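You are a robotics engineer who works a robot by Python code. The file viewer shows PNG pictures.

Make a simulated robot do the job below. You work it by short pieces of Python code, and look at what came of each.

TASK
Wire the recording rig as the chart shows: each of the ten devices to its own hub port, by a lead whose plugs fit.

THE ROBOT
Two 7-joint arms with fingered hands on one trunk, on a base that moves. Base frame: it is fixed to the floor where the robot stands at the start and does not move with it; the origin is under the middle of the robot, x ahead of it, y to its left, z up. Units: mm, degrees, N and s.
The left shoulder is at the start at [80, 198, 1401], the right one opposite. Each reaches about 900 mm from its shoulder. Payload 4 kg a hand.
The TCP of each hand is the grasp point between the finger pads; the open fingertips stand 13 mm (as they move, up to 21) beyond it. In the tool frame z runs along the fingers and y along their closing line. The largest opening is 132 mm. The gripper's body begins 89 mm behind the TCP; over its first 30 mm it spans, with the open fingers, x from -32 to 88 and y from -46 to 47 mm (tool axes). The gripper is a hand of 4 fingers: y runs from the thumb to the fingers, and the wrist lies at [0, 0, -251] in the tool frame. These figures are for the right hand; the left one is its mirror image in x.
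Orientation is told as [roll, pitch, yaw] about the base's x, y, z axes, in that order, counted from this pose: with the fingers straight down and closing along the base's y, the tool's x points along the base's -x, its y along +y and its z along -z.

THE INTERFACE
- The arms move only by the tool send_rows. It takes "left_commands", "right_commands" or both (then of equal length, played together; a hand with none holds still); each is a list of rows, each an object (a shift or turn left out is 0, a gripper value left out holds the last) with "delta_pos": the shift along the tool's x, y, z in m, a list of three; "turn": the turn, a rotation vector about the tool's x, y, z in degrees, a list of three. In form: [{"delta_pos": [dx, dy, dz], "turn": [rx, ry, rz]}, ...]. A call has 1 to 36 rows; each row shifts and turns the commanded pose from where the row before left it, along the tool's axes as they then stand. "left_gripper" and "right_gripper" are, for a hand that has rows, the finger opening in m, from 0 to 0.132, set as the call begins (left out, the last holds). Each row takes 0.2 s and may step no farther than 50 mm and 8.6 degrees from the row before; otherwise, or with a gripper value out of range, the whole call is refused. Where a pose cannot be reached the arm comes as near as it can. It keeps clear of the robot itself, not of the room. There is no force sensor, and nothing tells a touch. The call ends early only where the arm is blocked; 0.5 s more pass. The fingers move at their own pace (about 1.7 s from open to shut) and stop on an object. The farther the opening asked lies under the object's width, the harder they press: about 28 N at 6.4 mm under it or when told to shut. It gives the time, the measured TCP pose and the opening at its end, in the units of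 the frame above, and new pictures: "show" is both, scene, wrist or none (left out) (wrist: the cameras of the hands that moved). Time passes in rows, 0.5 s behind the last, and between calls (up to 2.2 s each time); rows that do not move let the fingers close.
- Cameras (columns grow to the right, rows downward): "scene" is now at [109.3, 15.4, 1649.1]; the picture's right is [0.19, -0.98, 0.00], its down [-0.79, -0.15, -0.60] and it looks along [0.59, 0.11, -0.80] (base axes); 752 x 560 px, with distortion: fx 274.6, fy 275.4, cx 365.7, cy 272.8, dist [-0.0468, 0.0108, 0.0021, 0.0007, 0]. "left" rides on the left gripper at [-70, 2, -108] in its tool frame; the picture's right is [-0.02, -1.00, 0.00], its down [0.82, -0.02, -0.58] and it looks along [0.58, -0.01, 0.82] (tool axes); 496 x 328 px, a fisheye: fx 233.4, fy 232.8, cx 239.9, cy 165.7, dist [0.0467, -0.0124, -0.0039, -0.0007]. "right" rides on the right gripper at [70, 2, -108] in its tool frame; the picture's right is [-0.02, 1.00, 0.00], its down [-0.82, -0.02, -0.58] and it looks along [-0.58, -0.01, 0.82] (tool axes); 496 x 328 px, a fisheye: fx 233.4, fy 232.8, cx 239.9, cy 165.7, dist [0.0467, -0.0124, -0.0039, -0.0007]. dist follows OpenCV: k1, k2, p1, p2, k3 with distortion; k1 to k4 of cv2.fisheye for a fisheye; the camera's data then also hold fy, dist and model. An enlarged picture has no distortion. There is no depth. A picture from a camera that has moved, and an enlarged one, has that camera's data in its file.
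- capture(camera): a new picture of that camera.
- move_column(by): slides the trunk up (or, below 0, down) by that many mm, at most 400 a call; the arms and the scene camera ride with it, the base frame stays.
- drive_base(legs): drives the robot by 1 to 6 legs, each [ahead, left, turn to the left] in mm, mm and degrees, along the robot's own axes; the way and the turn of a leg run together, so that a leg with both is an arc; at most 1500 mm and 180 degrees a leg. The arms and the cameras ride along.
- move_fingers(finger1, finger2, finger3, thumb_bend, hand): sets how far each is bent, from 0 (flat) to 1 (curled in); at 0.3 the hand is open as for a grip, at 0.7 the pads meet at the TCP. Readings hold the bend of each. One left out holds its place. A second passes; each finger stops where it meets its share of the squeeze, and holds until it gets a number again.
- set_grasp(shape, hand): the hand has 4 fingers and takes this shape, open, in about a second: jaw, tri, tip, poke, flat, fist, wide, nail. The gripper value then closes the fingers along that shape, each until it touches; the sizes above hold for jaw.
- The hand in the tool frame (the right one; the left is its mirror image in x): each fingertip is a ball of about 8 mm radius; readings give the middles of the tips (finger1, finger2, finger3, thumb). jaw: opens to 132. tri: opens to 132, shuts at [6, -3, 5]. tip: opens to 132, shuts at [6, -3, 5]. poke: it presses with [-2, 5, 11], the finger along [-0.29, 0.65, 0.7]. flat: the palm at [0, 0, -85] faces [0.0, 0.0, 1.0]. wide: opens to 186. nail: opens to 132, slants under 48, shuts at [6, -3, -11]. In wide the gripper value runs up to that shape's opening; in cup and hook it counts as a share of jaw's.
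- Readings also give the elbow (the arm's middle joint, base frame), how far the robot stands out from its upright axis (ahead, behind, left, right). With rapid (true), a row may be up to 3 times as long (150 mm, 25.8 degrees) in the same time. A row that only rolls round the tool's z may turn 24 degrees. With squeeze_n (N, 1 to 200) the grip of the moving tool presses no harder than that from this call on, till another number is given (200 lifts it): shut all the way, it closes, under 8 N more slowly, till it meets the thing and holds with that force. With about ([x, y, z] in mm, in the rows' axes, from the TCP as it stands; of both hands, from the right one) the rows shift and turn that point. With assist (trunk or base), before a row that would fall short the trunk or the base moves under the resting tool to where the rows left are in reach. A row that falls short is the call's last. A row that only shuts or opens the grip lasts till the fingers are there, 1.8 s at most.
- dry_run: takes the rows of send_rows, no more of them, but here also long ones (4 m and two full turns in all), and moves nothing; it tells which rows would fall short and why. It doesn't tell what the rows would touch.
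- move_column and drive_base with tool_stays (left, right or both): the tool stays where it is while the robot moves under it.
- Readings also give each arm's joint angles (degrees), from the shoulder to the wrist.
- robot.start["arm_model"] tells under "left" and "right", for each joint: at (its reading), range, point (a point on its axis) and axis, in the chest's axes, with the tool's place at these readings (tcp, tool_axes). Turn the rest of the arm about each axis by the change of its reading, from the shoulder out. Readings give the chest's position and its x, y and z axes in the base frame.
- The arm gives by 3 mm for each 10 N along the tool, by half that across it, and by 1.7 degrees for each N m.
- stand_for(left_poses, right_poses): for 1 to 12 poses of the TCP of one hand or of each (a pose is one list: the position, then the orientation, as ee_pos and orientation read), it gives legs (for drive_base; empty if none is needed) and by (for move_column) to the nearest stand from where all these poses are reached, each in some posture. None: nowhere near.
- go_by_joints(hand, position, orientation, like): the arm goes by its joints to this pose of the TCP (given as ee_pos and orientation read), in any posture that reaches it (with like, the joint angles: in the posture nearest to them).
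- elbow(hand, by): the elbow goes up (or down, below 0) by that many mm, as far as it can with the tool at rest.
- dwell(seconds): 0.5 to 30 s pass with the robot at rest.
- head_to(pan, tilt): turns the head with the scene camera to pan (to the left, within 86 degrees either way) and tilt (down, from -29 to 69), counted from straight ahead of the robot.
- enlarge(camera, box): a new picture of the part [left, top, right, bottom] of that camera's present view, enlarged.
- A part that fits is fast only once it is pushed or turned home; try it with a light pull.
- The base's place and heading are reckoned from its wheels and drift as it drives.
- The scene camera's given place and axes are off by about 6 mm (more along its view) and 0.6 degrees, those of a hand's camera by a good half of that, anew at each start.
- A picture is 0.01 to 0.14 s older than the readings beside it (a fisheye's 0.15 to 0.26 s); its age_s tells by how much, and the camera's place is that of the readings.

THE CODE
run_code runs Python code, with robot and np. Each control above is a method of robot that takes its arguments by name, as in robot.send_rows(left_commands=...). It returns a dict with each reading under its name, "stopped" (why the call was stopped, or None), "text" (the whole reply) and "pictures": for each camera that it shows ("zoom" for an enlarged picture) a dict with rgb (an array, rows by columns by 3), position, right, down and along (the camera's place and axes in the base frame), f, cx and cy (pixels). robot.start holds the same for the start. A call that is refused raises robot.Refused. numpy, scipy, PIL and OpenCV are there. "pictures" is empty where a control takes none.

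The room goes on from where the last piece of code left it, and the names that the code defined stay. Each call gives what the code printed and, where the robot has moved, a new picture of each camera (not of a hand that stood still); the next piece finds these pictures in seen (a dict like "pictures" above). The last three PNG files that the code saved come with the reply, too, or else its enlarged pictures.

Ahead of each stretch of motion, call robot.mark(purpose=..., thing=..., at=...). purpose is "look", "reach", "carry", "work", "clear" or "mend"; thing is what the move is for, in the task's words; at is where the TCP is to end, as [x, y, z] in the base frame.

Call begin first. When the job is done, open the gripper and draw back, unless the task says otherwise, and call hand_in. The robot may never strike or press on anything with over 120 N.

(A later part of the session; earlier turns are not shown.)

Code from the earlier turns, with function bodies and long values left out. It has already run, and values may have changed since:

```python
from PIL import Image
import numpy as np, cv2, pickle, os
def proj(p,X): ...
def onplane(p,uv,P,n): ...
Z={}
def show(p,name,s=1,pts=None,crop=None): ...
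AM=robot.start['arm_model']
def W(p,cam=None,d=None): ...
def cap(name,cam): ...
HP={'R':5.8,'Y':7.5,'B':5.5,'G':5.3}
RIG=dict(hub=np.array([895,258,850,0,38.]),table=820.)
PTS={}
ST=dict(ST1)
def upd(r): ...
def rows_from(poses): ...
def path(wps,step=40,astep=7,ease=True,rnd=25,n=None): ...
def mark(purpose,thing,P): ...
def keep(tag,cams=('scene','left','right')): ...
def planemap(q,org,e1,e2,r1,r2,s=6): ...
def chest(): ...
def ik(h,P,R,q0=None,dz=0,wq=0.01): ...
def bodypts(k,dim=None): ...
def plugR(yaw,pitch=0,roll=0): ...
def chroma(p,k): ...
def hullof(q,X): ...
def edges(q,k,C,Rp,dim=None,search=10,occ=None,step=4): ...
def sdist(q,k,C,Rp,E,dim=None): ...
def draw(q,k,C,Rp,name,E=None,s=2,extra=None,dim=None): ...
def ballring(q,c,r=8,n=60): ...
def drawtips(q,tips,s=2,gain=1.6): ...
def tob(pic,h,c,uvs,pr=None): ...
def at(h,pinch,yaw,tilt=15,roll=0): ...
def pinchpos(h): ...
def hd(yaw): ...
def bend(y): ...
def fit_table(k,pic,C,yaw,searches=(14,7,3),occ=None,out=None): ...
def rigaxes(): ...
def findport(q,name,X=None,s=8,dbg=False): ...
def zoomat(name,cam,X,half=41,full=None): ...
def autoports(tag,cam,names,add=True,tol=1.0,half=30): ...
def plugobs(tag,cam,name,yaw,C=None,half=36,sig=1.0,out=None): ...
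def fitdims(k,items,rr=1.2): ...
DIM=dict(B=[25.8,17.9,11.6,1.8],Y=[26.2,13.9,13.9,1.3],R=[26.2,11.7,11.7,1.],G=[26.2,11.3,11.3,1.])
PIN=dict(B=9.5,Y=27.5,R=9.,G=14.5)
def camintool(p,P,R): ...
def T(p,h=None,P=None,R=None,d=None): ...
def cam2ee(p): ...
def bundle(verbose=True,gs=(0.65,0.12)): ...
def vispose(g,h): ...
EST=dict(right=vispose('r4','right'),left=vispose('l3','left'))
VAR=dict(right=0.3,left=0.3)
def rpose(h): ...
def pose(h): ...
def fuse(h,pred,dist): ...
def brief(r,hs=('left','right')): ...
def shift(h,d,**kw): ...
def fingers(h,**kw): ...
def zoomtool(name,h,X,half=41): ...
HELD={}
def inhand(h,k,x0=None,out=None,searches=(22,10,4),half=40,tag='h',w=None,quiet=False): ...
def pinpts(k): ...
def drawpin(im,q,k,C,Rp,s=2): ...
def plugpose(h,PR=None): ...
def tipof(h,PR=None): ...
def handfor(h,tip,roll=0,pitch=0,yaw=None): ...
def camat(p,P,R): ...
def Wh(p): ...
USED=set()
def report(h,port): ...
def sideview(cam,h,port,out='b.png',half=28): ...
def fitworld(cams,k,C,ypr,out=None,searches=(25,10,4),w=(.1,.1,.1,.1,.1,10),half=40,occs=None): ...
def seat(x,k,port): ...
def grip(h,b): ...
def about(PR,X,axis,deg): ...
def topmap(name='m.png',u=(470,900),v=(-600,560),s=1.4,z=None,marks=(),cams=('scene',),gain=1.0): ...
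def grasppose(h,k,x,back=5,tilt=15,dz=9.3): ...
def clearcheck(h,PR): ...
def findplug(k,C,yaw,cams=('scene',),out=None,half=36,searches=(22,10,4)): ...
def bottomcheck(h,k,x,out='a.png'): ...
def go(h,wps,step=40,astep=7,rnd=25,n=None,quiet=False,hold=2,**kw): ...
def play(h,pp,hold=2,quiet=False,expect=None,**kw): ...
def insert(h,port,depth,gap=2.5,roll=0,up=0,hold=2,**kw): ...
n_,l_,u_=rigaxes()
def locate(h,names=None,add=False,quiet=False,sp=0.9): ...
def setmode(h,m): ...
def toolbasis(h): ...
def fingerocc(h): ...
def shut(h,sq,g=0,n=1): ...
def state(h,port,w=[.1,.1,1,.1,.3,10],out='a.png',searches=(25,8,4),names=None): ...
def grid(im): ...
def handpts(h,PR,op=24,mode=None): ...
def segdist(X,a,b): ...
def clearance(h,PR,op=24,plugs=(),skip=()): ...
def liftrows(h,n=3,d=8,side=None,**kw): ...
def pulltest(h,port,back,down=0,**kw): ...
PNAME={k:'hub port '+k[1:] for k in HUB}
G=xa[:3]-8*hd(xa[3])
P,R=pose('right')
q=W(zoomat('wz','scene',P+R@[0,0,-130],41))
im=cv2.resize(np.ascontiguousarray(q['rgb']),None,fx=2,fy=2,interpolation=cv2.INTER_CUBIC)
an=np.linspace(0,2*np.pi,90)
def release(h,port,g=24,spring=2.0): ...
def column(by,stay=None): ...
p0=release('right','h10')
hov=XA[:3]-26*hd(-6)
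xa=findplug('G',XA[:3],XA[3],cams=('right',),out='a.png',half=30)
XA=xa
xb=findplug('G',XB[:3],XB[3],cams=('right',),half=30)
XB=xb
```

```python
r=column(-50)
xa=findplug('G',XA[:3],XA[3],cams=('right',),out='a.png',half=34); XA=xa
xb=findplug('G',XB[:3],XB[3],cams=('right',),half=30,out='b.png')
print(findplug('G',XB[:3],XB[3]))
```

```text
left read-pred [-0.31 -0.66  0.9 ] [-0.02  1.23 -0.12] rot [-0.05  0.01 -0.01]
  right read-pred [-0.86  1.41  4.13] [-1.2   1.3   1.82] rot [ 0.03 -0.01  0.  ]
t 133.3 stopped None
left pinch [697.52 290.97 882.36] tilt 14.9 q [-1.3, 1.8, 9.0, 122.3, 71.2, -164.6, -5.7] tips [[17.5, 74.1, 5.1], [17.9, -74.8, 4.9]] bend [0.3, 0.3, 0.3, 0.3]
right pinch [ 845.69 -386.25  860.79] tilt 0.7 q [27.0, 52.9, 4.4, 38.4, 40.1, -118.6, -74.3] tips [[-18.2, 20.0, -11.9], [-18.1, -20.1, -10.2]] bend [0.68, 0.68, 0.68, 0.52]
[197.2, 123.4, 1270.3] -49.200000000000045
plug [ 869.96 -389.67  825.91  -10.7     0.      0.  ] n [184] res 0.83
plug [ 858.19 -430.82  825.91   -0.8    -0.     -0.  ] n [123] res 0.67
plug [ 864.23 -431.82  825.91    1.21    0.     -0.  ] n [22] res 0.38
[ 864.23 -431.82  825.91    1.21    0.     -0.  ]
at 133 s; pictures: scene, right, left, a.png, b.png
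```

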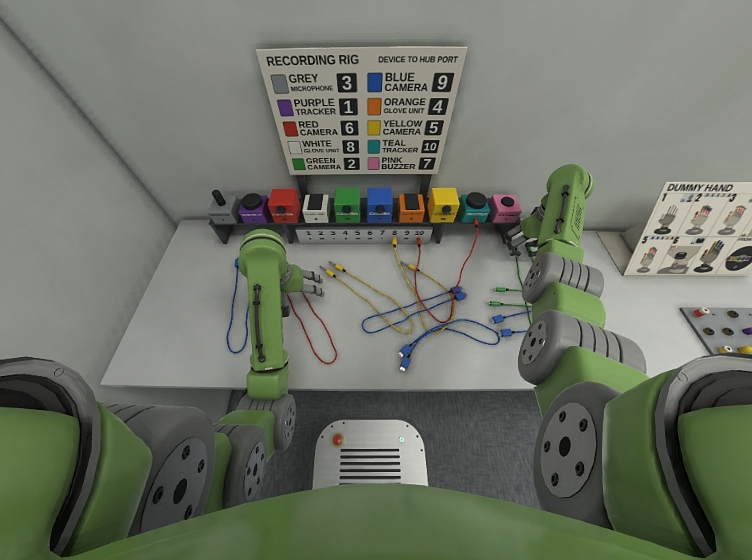

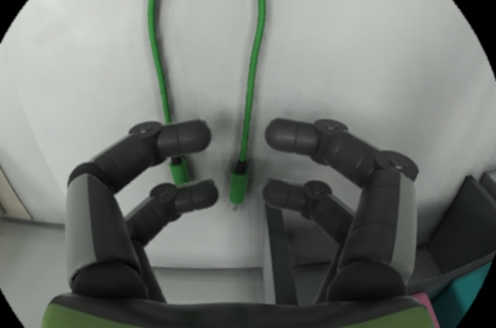

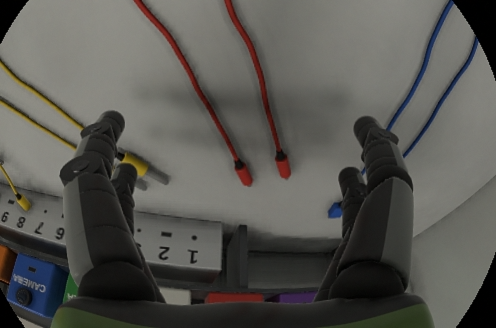

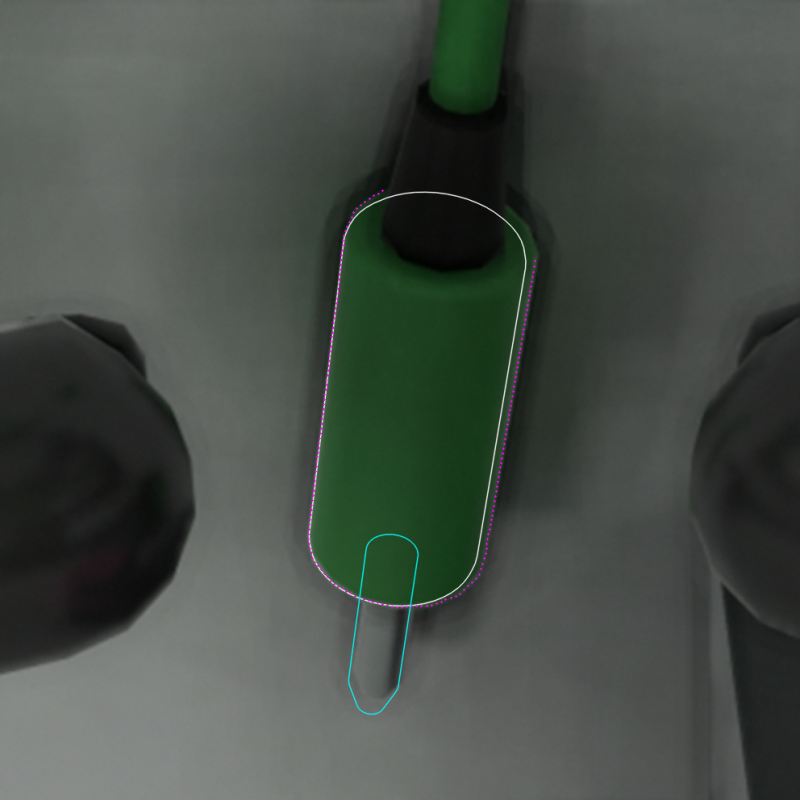

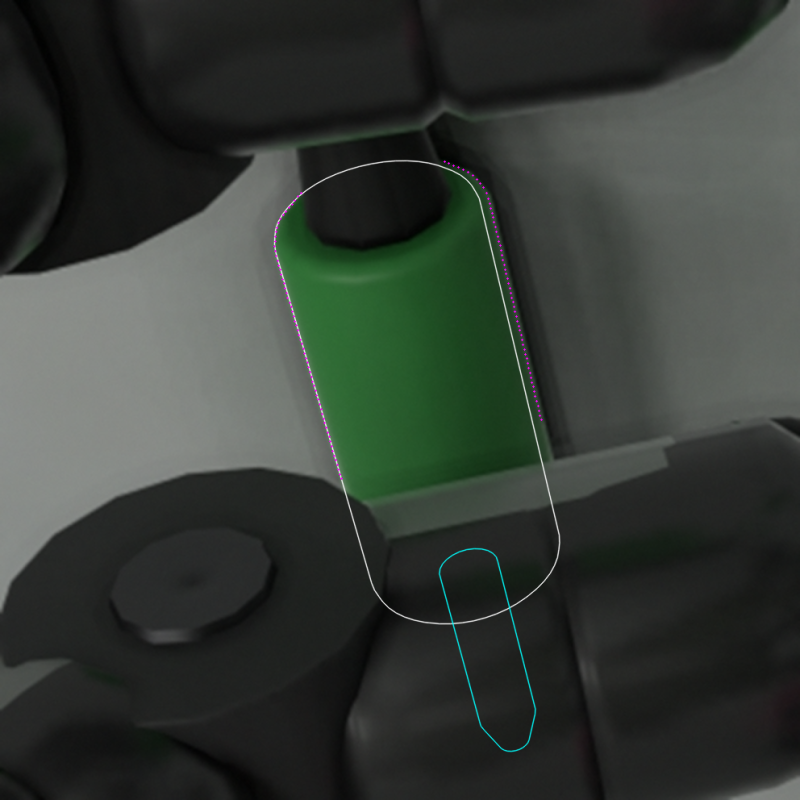

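```python
DIM['G']=list(DIM['R']); HP['G']=5.93; PIN['G']=13.4
XA=findplug('G',XA[:3],XA[3],cams=('right',),out='a.png',half=34); XB=findplug('G',xb[:3],xb[3],cams=('right',),half=30)
for yw in(-8,-4,0):
  for off in(0,3,5):
    G=XA[:3]-8*hd(XA[3])+off*hd(yw+90); G[2]=RIG['table']+9.2; PR=at('right',G,yw,1.5)
    print(yw,off,end=' '); clearance('right',PR,25,plugs=[('nb','G',XB),('own','G',XA)]); print('  palm corner',(PR[0]+PR[1]@[-35,46,-88]).round(1),ik('right',*PR)[1].round(1))
```

```text
plug [ 869.44 -389.33  826.24  -10.84    0.     -0.  ] n [199] res 0.24
plug [ 858.04 -430.37  826.24   -0.64   -0.     -0.  ] n [125] res 0.19
-8 0 clearance {'face': -0.5, 'table': -0.1, 'nb': -1.8, 'own': 6.6}
  palm corner [ 882.8 -344.4  906.6] 0.0
-8 3 clearance {'face': -0.8, 'table': -0.1, 'nb': -0.5, 'own': 3.7}
  palm corner [ 883.2 -341.4  906.6] 0.0
-8 5 clearance {'face': -1.1, 'table': -0.1, 'nb': 0.4, 'own': 1.7}
  palm corner [ 883.5 -339.4  906.6] 0.0
-4 0 clearance {'face': 3.4, 'table': -0.1, 'nb': -1.8, 'own': 6.3}
  palm corner [ 879.7 -343.   906.6] 0.0
-4 3 clearance {'face': 3.2, 'table': -0.1, 'nb': -0.5, 'own': 3.4}
  palm corner [ 880.  -340.   906.6] 0.0
-4 5 clearance {'face': 3.1, 'table': -0.1, 'nb': 0.4, 'own': 1.4}
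  palm corner [ 880.1 -338.   906.6] 0.0
0 0 clearance {'face': 4.9, 'table': -0.1, 'nb': -1.9, 'own': 5.9}
  palm corner [ 876.6 -341.8  906.6] 0.0
0 3 clearance {'face': 4.9, 'table': -0.1, 'nb': -0.6, 'own': 3.0}
  palm corner [ 876.6 -338.8  906.6] 0.0
0 5 clearance {'face': 4.9, 'table': -0.1, 'nb': 0.3, 'own': 1.0}
  palm corner [ 876.6 -336.8  906.6] 0.0
at 133 s; pictures: a.png
```

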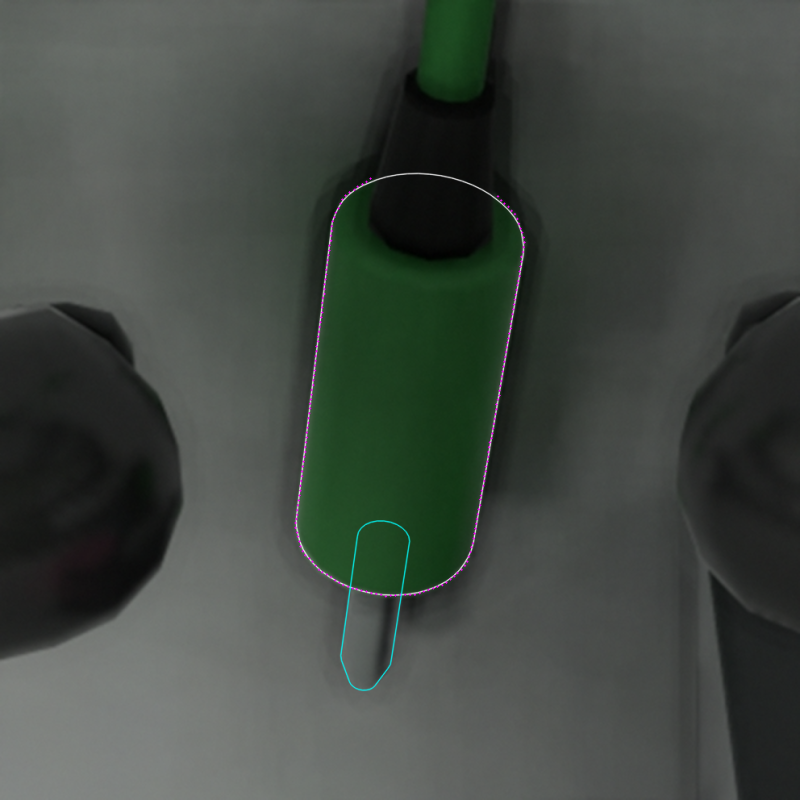

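```python
yw=-1.5; G=XA[:3]-8*hd(XA[3])+2.5*hd(yw+90); G[2]=RIG['table']+9.4; PR=at('right',G,yw,1.5)
clearance('right',PR,20.5,plugs=[('nb','G',XB),('own','G',XA)])
mark('reach','plug of the green lead',PR[0])
r=go('right',[at('right',G+[-1.5,0,15],yw,1.5),PR],step=11,rnd=8,hold=3,gr=20.5)
print(pinchpos('right'),G, ST['right_fingertips'])
x=bottomcheck('right','G',XA)
```

```text
clearance {'face': 4.8, 'table': 0.1, 'nb': 0.4, 'own': 1.5}
  right read-pred [ 1.42 -1.13 -0.04] [ 1.37 -0.07 -0.26] rot [ 0.13 -0.01 -0.27]
t 135.5 stopped None
right pinch [ 862.43 -385.78  829.63] tilt 1.5 q [26.5, 59.7, -3.5, 31.0, 33.2, -103.6, -82.5] tips [[-18.0, 17.7, -10.8], [-18.0, -18.5, -11.2]] bend [0.7, 0.7, 0.7, 0.53]
[ 862.43 -385.78  829.63] [ 861.65 -385.33  829.71] [[17.4, 18.3, -11.2], [-18.0, 17.7, -10.8], [-18.0, -18.5, -11.2], [19.5, -18.7, -10.8]]
expected [ 7.02 -3.34 -3.56]
in hand [ 7.02 -4.15 -3.21 -9.1  -0.18  0.  ] +- [0.14 0.01 0.15 0.07 0.27 0.1 ] n 202 res 0.25
at 136 s; pictures: scene, right, a.png
```

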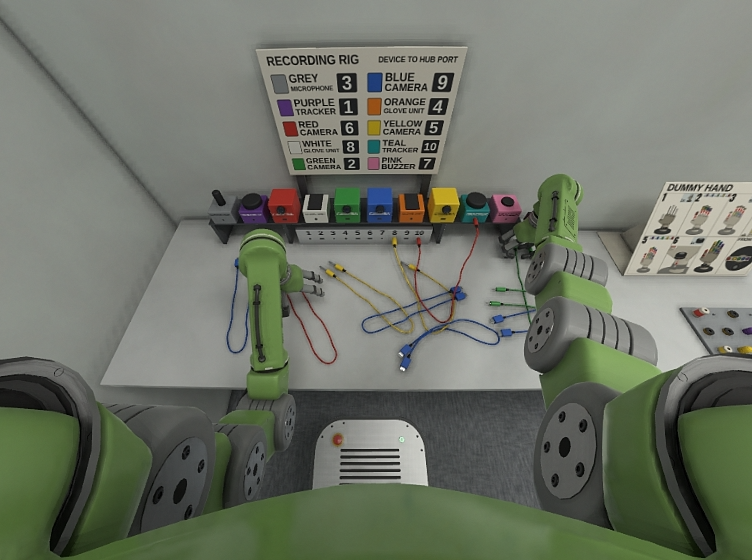

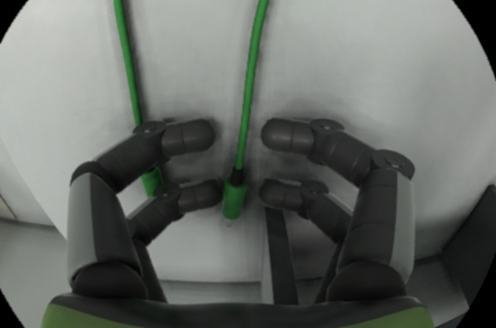

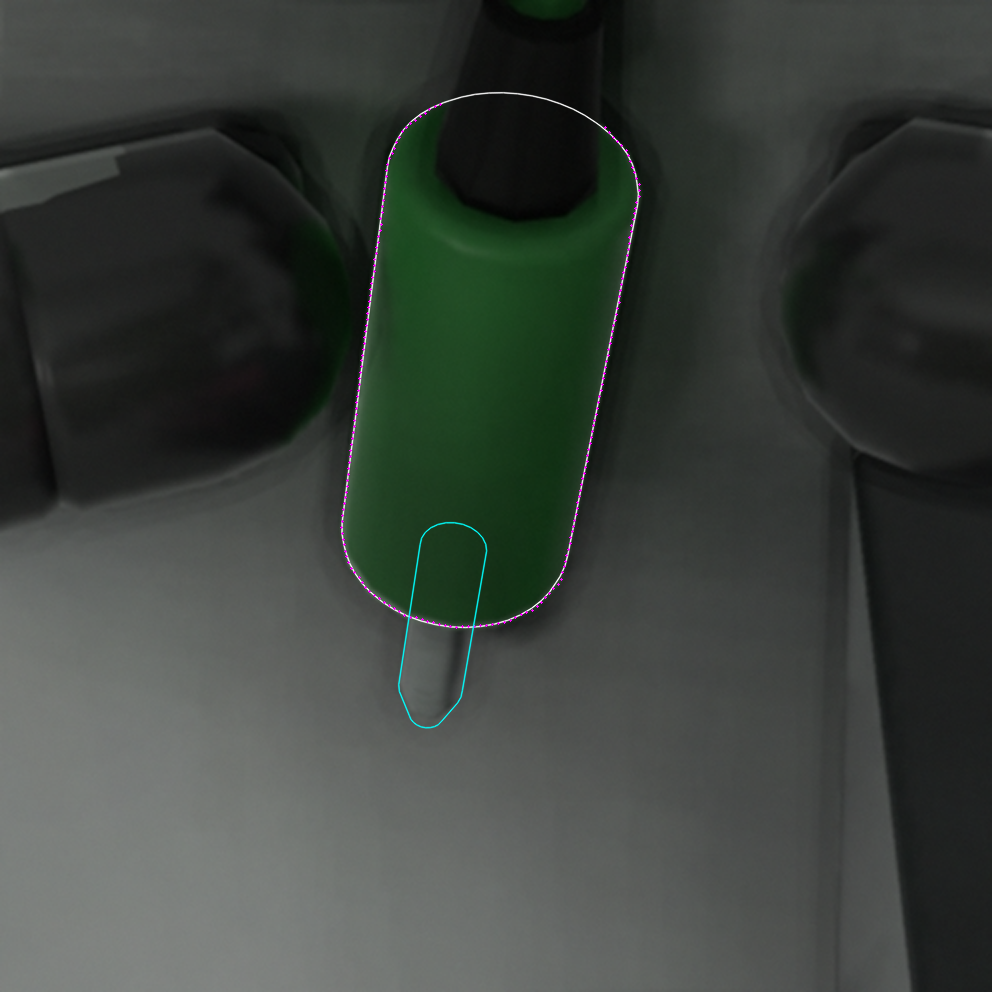

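```python
def pick(h,thing,dest,side=(-4,0,0),n=3,x0=None,k=None,out='a.png',sq=5):
    r=shut(h,sq); mark('carry',thing,dest)
    pp=liftrows(h,n,8,side=side); r=play(h,pp,hold=0,quiet=True)
    r=shut(h,24); k,x=HELD[h]; x=np.array([x[0],0,x[2]+0.8,x[3]/2,x[4],0]) if x0 is None else x0
    return inhand(h,k,x,out=out,w=[.1,.1,1,.1,.3,.1 if k=='B' else 10],searches=(30,10,4))
x=pick('right','green lead plug to hub port 7',PTS['h7']-45*n_,side=(-6,0,0))
```

```text
t 137.0 w 1.6 [[18.2, 6.4, -10.3], [-18.3, 12.0, -11.6], [-18.4, -10.4, -12.0], [19.0, -8.2, -10.7]]
  right read-pred [-0.72 -0.85 -0.16] [-1.38 -0.49 -0.62] rot [-0.1  -0.03  0.07]
t 138.8 w 0.0 [[18.2, 6.4, -10.3], [-18.3, 11.0, -11.9], [-17.8, -10.7, -12.2], [18.9, -6.7, -9.8]]
in hand [ 9.29  0.51 -4.82  0.93  2.09  0.  ] +- [0.4  0.02 0.43 0.13 0.75 0.1 ] n 102 res 0.28
at 139 s; pictures: scene, right, a.png
```

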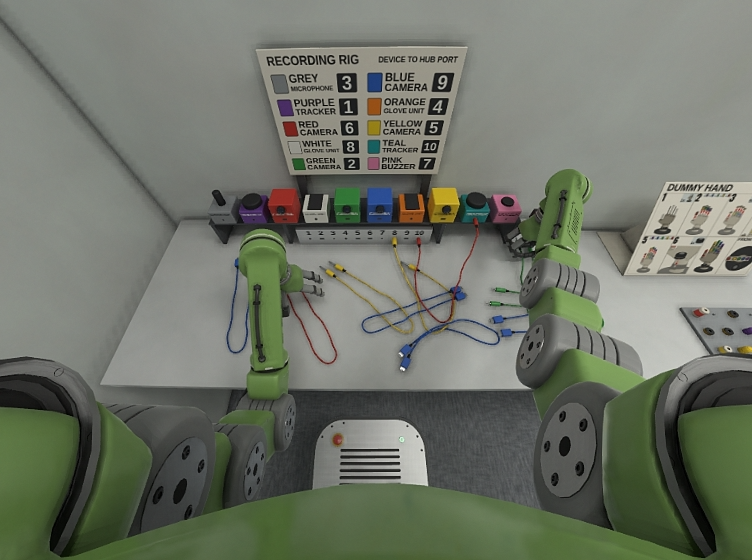

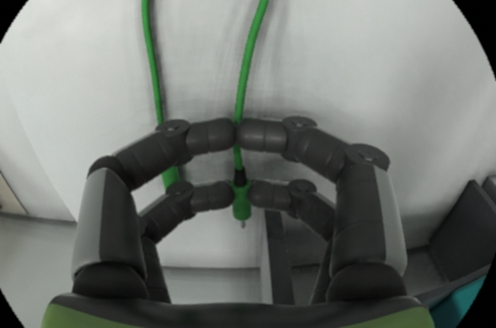

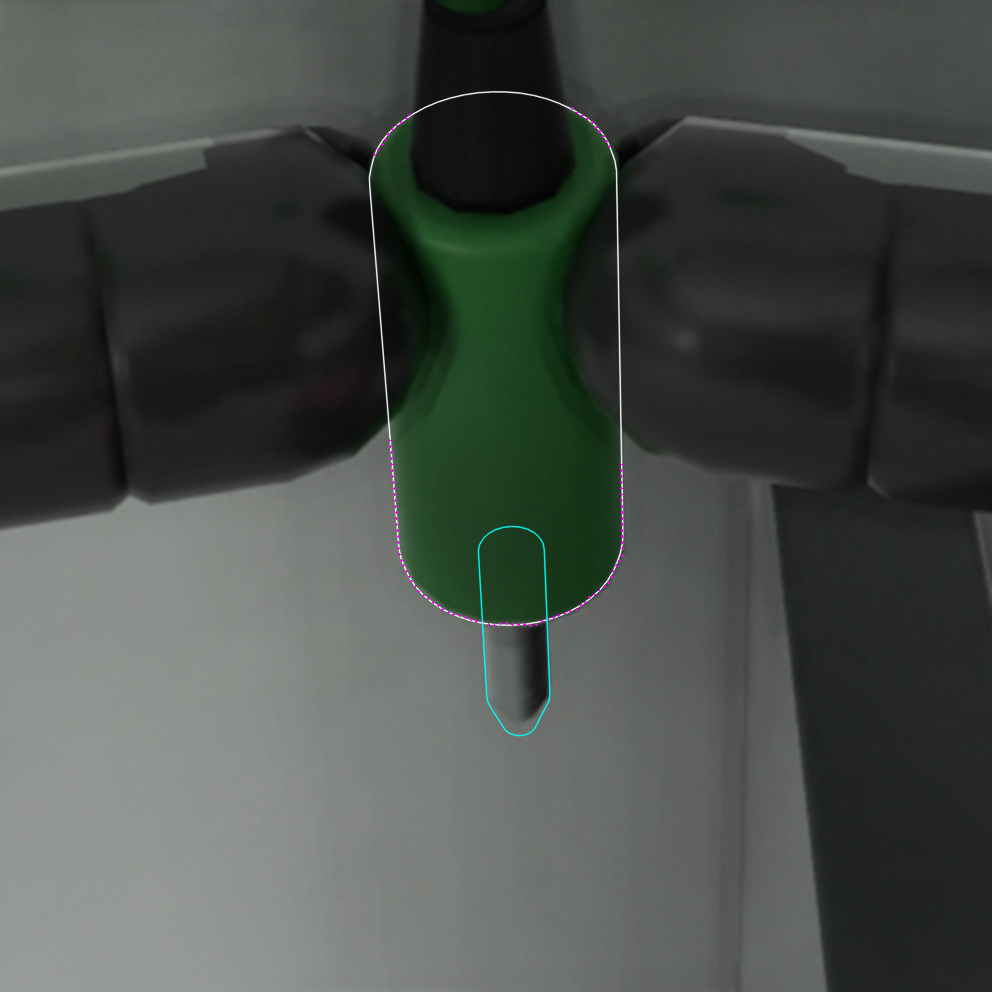

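```python
PIN['G']=13.0
HELD['right']=('G',np.array([8.4,0.5,-3.7,0.9,1.0,0]))
fin=handfor('right',PTS['h7']+13*n_,roll=-8,pitch=2); clearance('right',fin,6); clearance('right',fin,20)
tgt=handfor('right',PTS['h7']-6*n_,roll=-8,pitch=2); print(ik('right',*fin))
mark('carry','green lead plug to hub port 7',tgt[0])
r=go('right',[at('right',[815,-365,905],8,0),at('right',[795,-240,950],25,0),at('right',[800,-50,925],25,0),(tgt[0]+[-14,0,22],tgt[1]),tgt],step=34,rnd=30,hold=2)
e=state('right','h7')
topmap('b.png',u=(470,920),v=(-600,100),s=2)
```

```text
clearance {'face': 8.4, 'table': 22.0, 'h8': 3.3}
clearance {'face': 8.4, 'table': 21.0, 'h8': 0.2}
(array([ -19.17,   41.57,   14.45,   42.53,   35.65, -124.79,  -26.72]), np.float64(0.0030018369293243856))
  right read-pred [-2.01 -0.22 -0.26] [-2.34 -0.15 -0.91] rot [-0.13 -0.04  0.35]
t 143.6 stopped None
right pinch [841.19  40.32 852.37] tilt 8.2 q [-19.7, 27.9, 42.2, 24.8, 32.3, -119.0, -29.4] tips [[-18.3, 11.0, -11.9], [-18.3, -9.5, -12.0]] bend [0.76, 0.74, 0.74, 0.84]
in hand [ 9.16  0.53 -3.41  1.4   2.54  0.  ] +- [0.35 0.03 0.37 0.18 0.66 0.1 ] n 100 res 0.26
locate ['h1', 'h2', 'h3', 'h6', 'h7', 'yellow'] corr [-0.65  0.22  1.4   0.09 -0.   -0.04] +- [0.09 0.08 0.11] max res 0.6
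tip-port (in,left,up) [-7.96  0.69  1.86] yaw 1.0 pitch 3.5 roll -8.0
pinch [840.54  40.51 853.77] tips [[17.6, 4.4, -11.0], [-18.3, 11.0, -11.9], [-18.3, -9.5, -12.0], [18.9, -6.7, -9.8]]
at 144 s; pictures: scene, right, a.png, b.png
```

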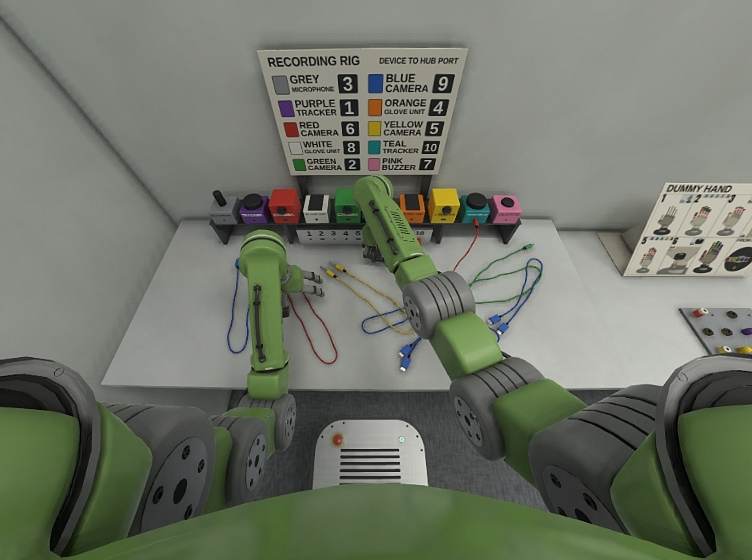

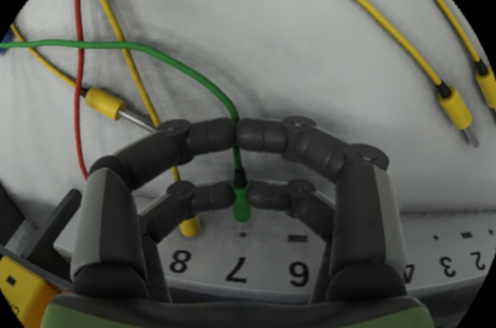

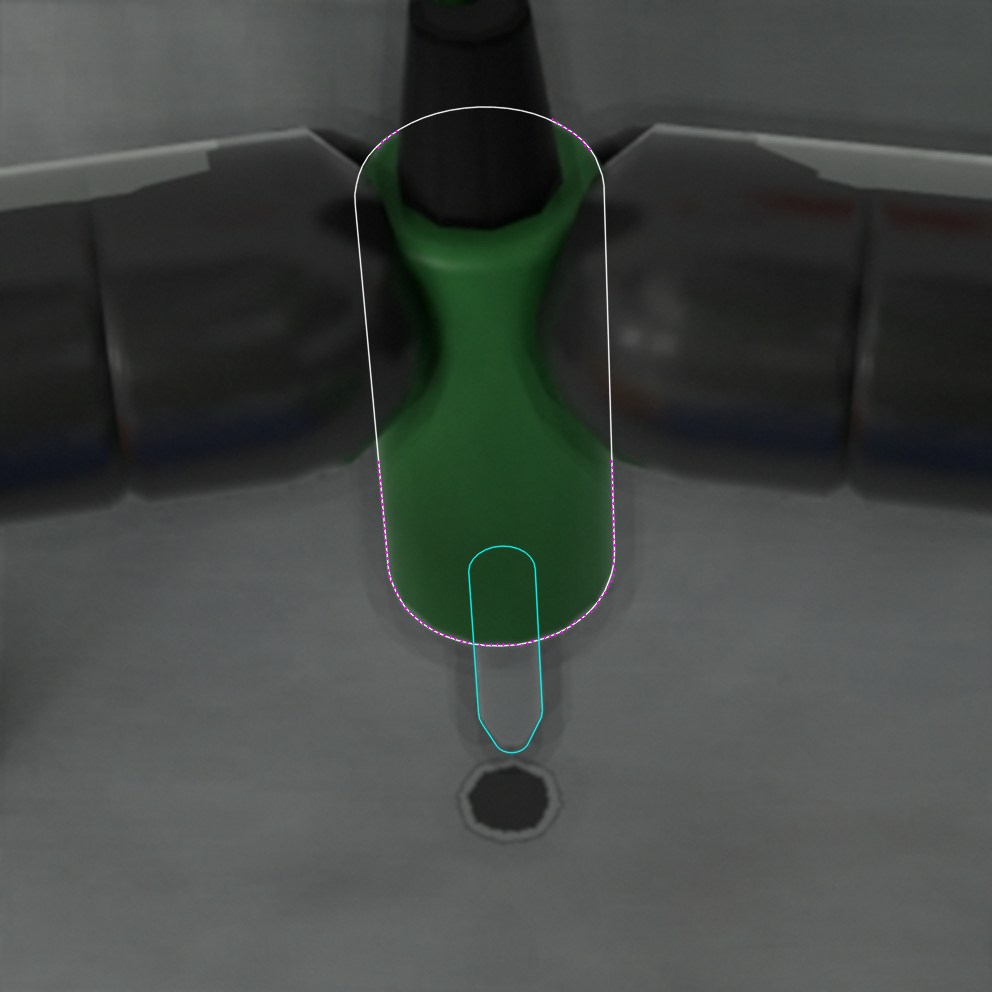

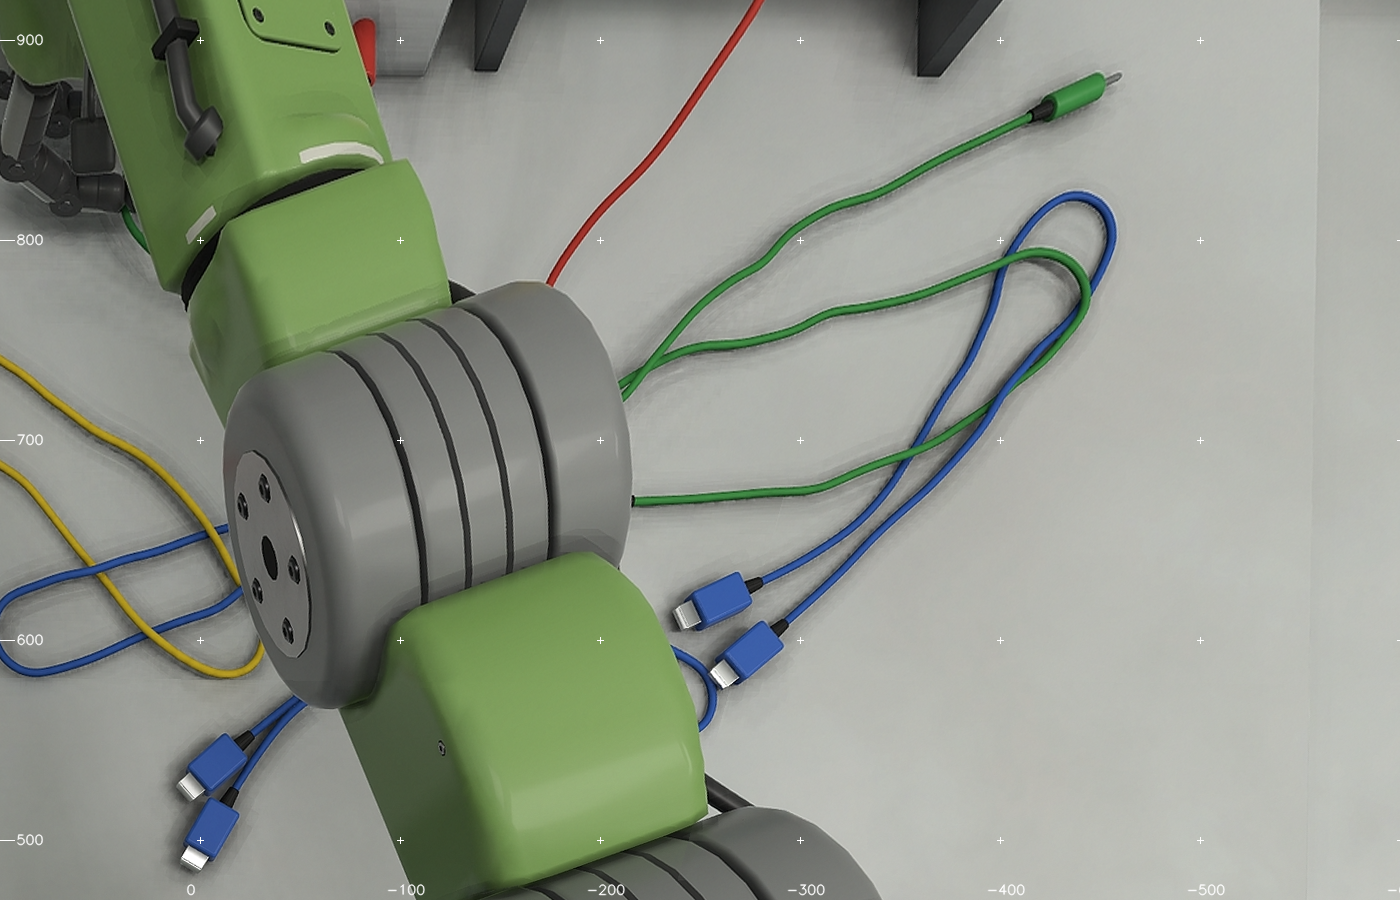

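```python
sideview('left','right','h7',out='a.png',half=14)
print(Wh(cap('_fleft','left'))['position'])
q=zoomtool('pin','right',pose('right')[1].T@(tipof('right')[0]-pose('right')[0]),14)
im=q['rgb'].astype(float); lo,hi=np.percentile(im,[20,99]); Image.fromarray(np.clip((im-lo)/(hi-lo)*255,0,255).astype(np.uint8)).save('b.png')
```

```text
[585.28 268.25 967.9 ]
at 144 s; pictures: a.png, b.png
```

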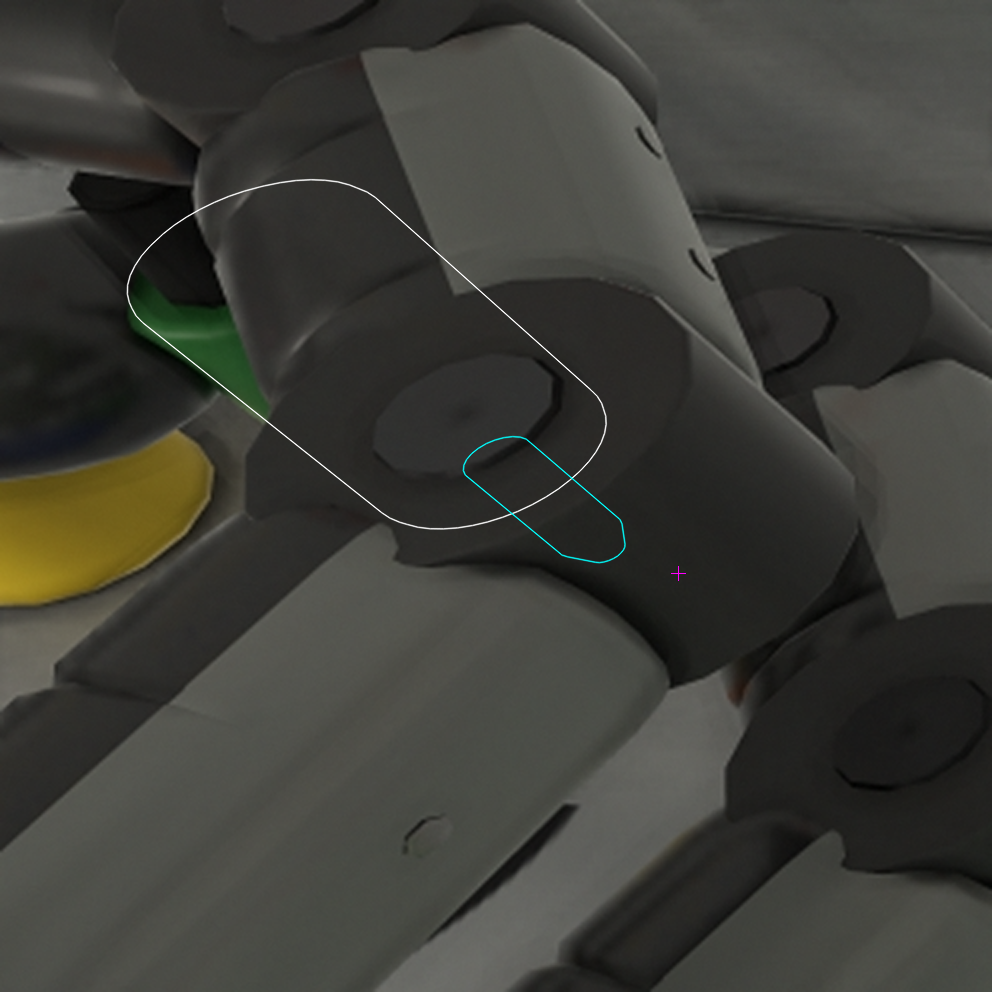

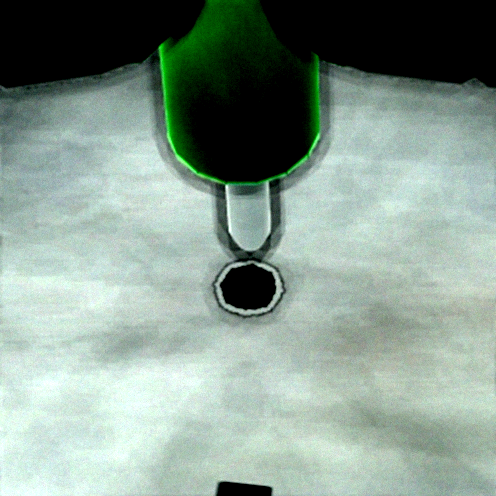

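```python
def plugin(h,port,pitch=0,roll=0,over=5,up0=0.3,left0=0,sag=1.3,step=3.2,stop=None,hold=2,gap=2.5):
    k,x=HELD[h]; D=PIN[k]; X=PTS[port]+up0*u_+left0*l_; arm=x[0]+DIM[k][0]/2+D
    H=lambda d,u:handfor(h,X+d*n_+u*u_,roll,pitch); rise=arm*np.sin(np.radians(pitch))
    mark('work','lead plug into '+PNAME[port],H(D,rise)[0])
    a=H(-gap,0); ds=[-gap,3,D,D+over]; us=[0,0,rise,rise+sag]; end=D+over if stop is None else stop
    dd=np.linspace(-gap,end,int(np.ceil((end+gap)/step))+1)
    pp=path([pose(h),a],step=6,astep=3,ease=False)+[a]+[H(d,np.interp(d,ds,us)) for d in dd[1:]]
    r=play(h,pp,hold,expect=H(min(D+0.8,end),np.interp(min(D,end),ds,us))); print('chest',ST['chest axes'][2]); CMD[h]=pp[-1]; return r
CMD={}
r=plugin('right','h7',pitch=3.2,roll=-8)
e=state('right','h7'); print('cmd-actual',CMD['right'][0]-pose('right')[0])
```

```text
right read-pred [ 1.93  0.47 -0.61] [ 0.71 -0.32 -1.34] rot [-0.41 -0.21  0.19]
t 145.9 stopped None
right pinch [862.84  40.35 854.  ] tilt 8.4 q [-18.9, 38.6, 32.2, 20.6, 29.5, -114.1, -31.5] tips [[-18.3, 11.0, -11.9], [-18.3, -9.5, -12.0]] bend [0.76, 0.74, 0.74, 0.84]
chest [0.0001, 0.0007, 1.0]
in hand [ 7.91  0.59 -3.29  1.24 -0.14  0.  ] +- [0.38 0.02 0.41 0.14 0.66 0.1 ] n 96 res 0.25
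locate ['h2', 'h3', 'h4'] corr [ 0.18 -0.3  -0.34  0.02  0.   -0.03] +- [0.36 0.29 0.33] max res 0.4
tip-port (in,left,up) [13.32 -0.18  0.58] yaw -0.4 pitch 0.8 roll -8.4
pinch [863.02  40.04 853.66] tips [[17.6, 4.4, -11.0], [-18.3, 11.0, -11.9], [-18.3, -9.5, -12.0], [18.9, -6.7, -9.8]]
cmd-actual [3.44 0.21 2.08]
at 146 s; pictures: scene, right, a.png
```

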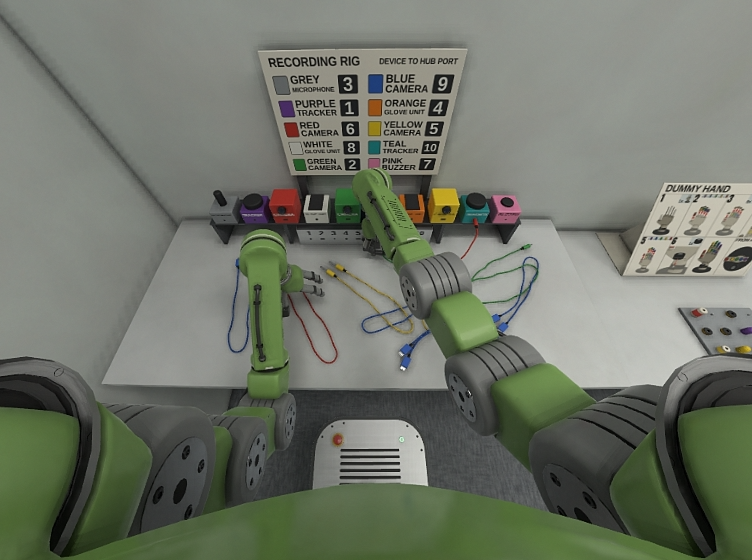

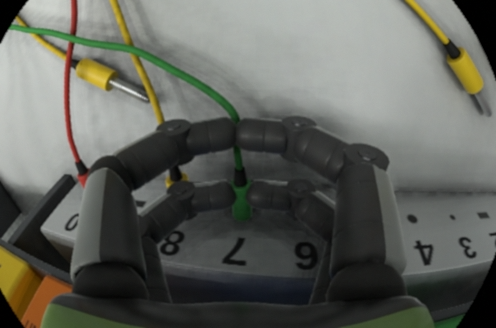

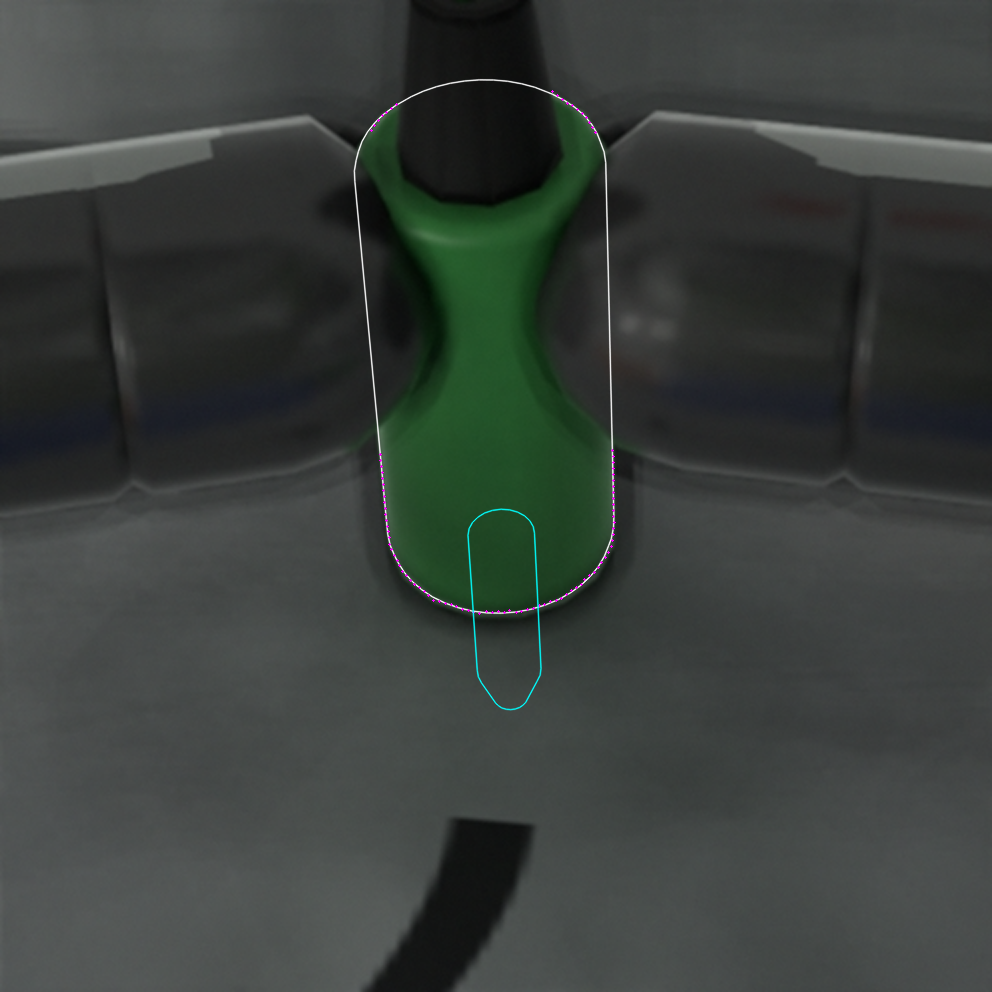

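```python
e=pulltest('right','h7',5.8,2.3)
show(cap('r','right'),'b.png',s=2)
```

```text
right read-pred [1.17 0.79 0.16] [-0.03  0.05 -0.56] rot [ 0.   -0.01 -0.03]
chest [0.0023, 0.0012, 1.0]
in hand [ 7.93  0.61 -3.03  1.25 -0.33  0.  ] +- [0.37 0.03 0.4  0.15 0.64 0.1 ] n 96 res 0.21
locate ['h2', 'h3', 'h4'] corr [-0.07 -0.18  0.06  0.03 -0.   -0.02] +- [0.36 0.29 0.33] max res 0.5
tip-port (in,left,up) [13.22 -0.17  0.72] yaw -0.4 pitch 0.6 roll -8.3
pinch [862.9   40.03 853.64] tips [[17.6, 4.4, -11.0], [-18.3, 11.0, -11.9], [-18.3, -9.5, -12.0], [18.9, -6.7, -9.8]]
at 147 s; pictures: scene, a.png, b.png
```

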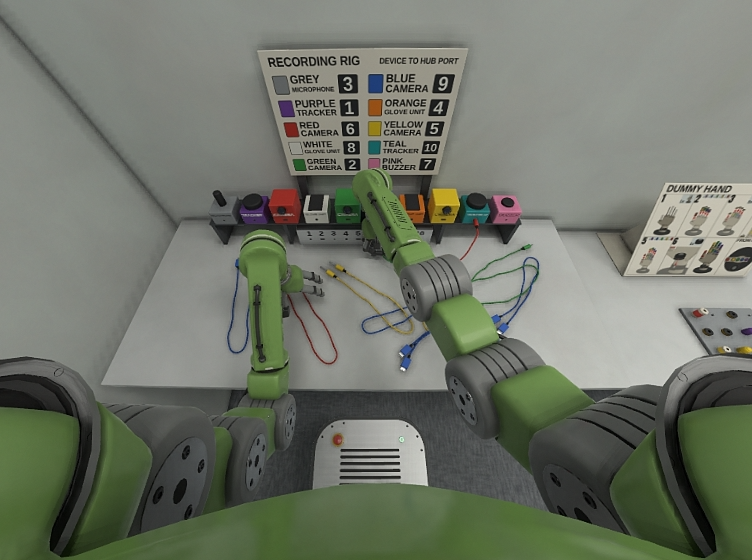

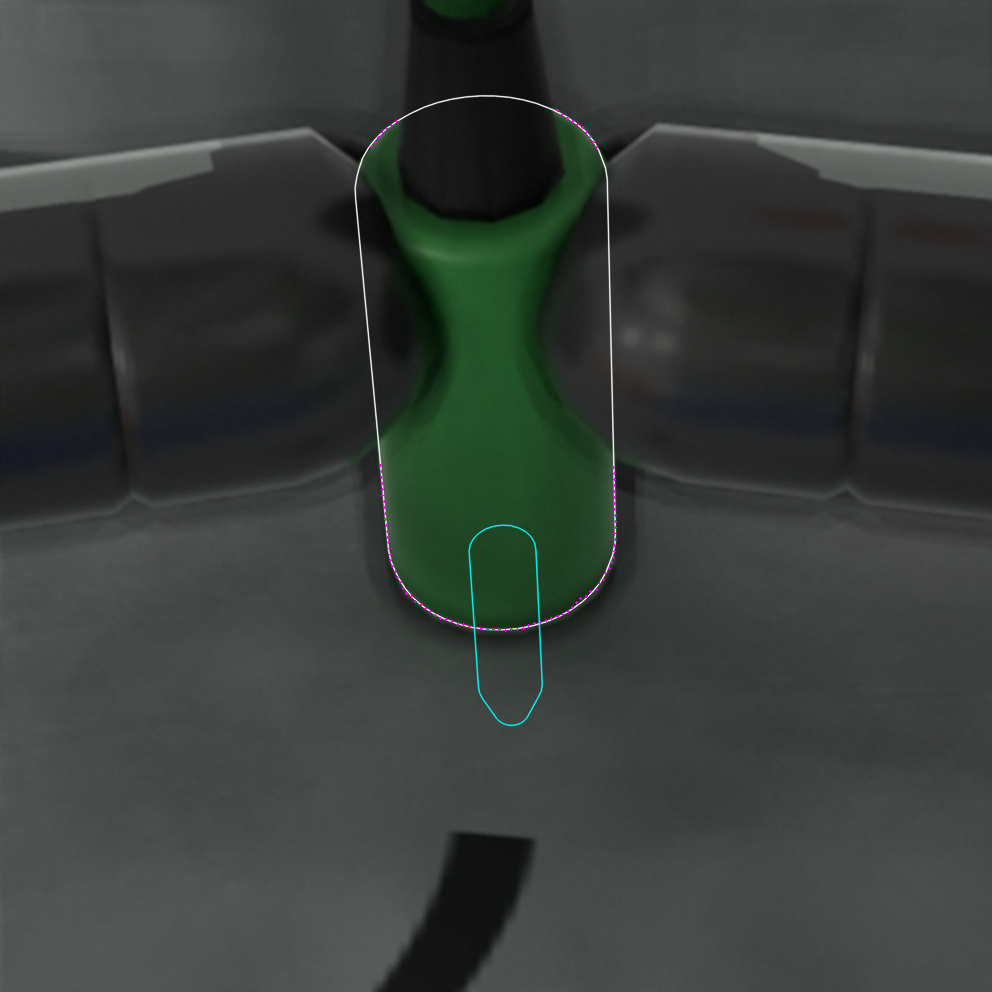

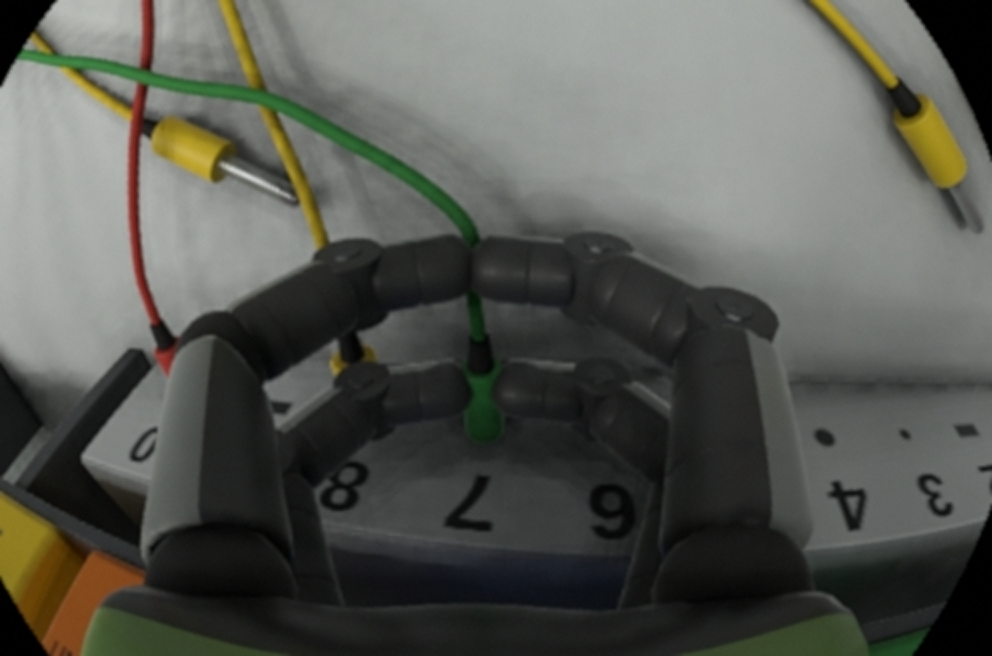

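```python
p0=release('right','h7',g=19)
hov=np.array([705,-215,935.])
mark('reach','plug of the second green lead',hov)
r=go('right',[at('right',p0+[-9,3,27],0,0,roll=-7),at('right',[790,-40,935],25,0),at('right',hov,65,0)],step=42,rnd=30,hold=2)
topmap('a.png',u=(560,860),v=(-420,-20),s=3.4,cams=('right',),gain=1.2)
```

```text
t 148.3 w 20.6 [[18.2, 18.0, -11.2], [-18.1, 18.0, -9.7], [-18.3, -19.5, -10.9], [18.8, -17.4, -10.6]]
  right read-pred [ 0.79 -1.08 -2.2 ] [-0.02  1.02 -1.32] rot [ 0.27  0.15 -0.22]
t 151.9 stopped None
right pinch [ 705.43 -215.11  933.51] tilt 0.3 q [16.5, -13.7, 81.3, 47.2, 65.1, -153.5, -106.6] tips [[-18.1, 18.0, -9.7], [-18.1, -17.6, -10.1]] bend [0.7, 0.7, 0.7, 0.54]
at 152 s; pictures: scene, right, a.png
```

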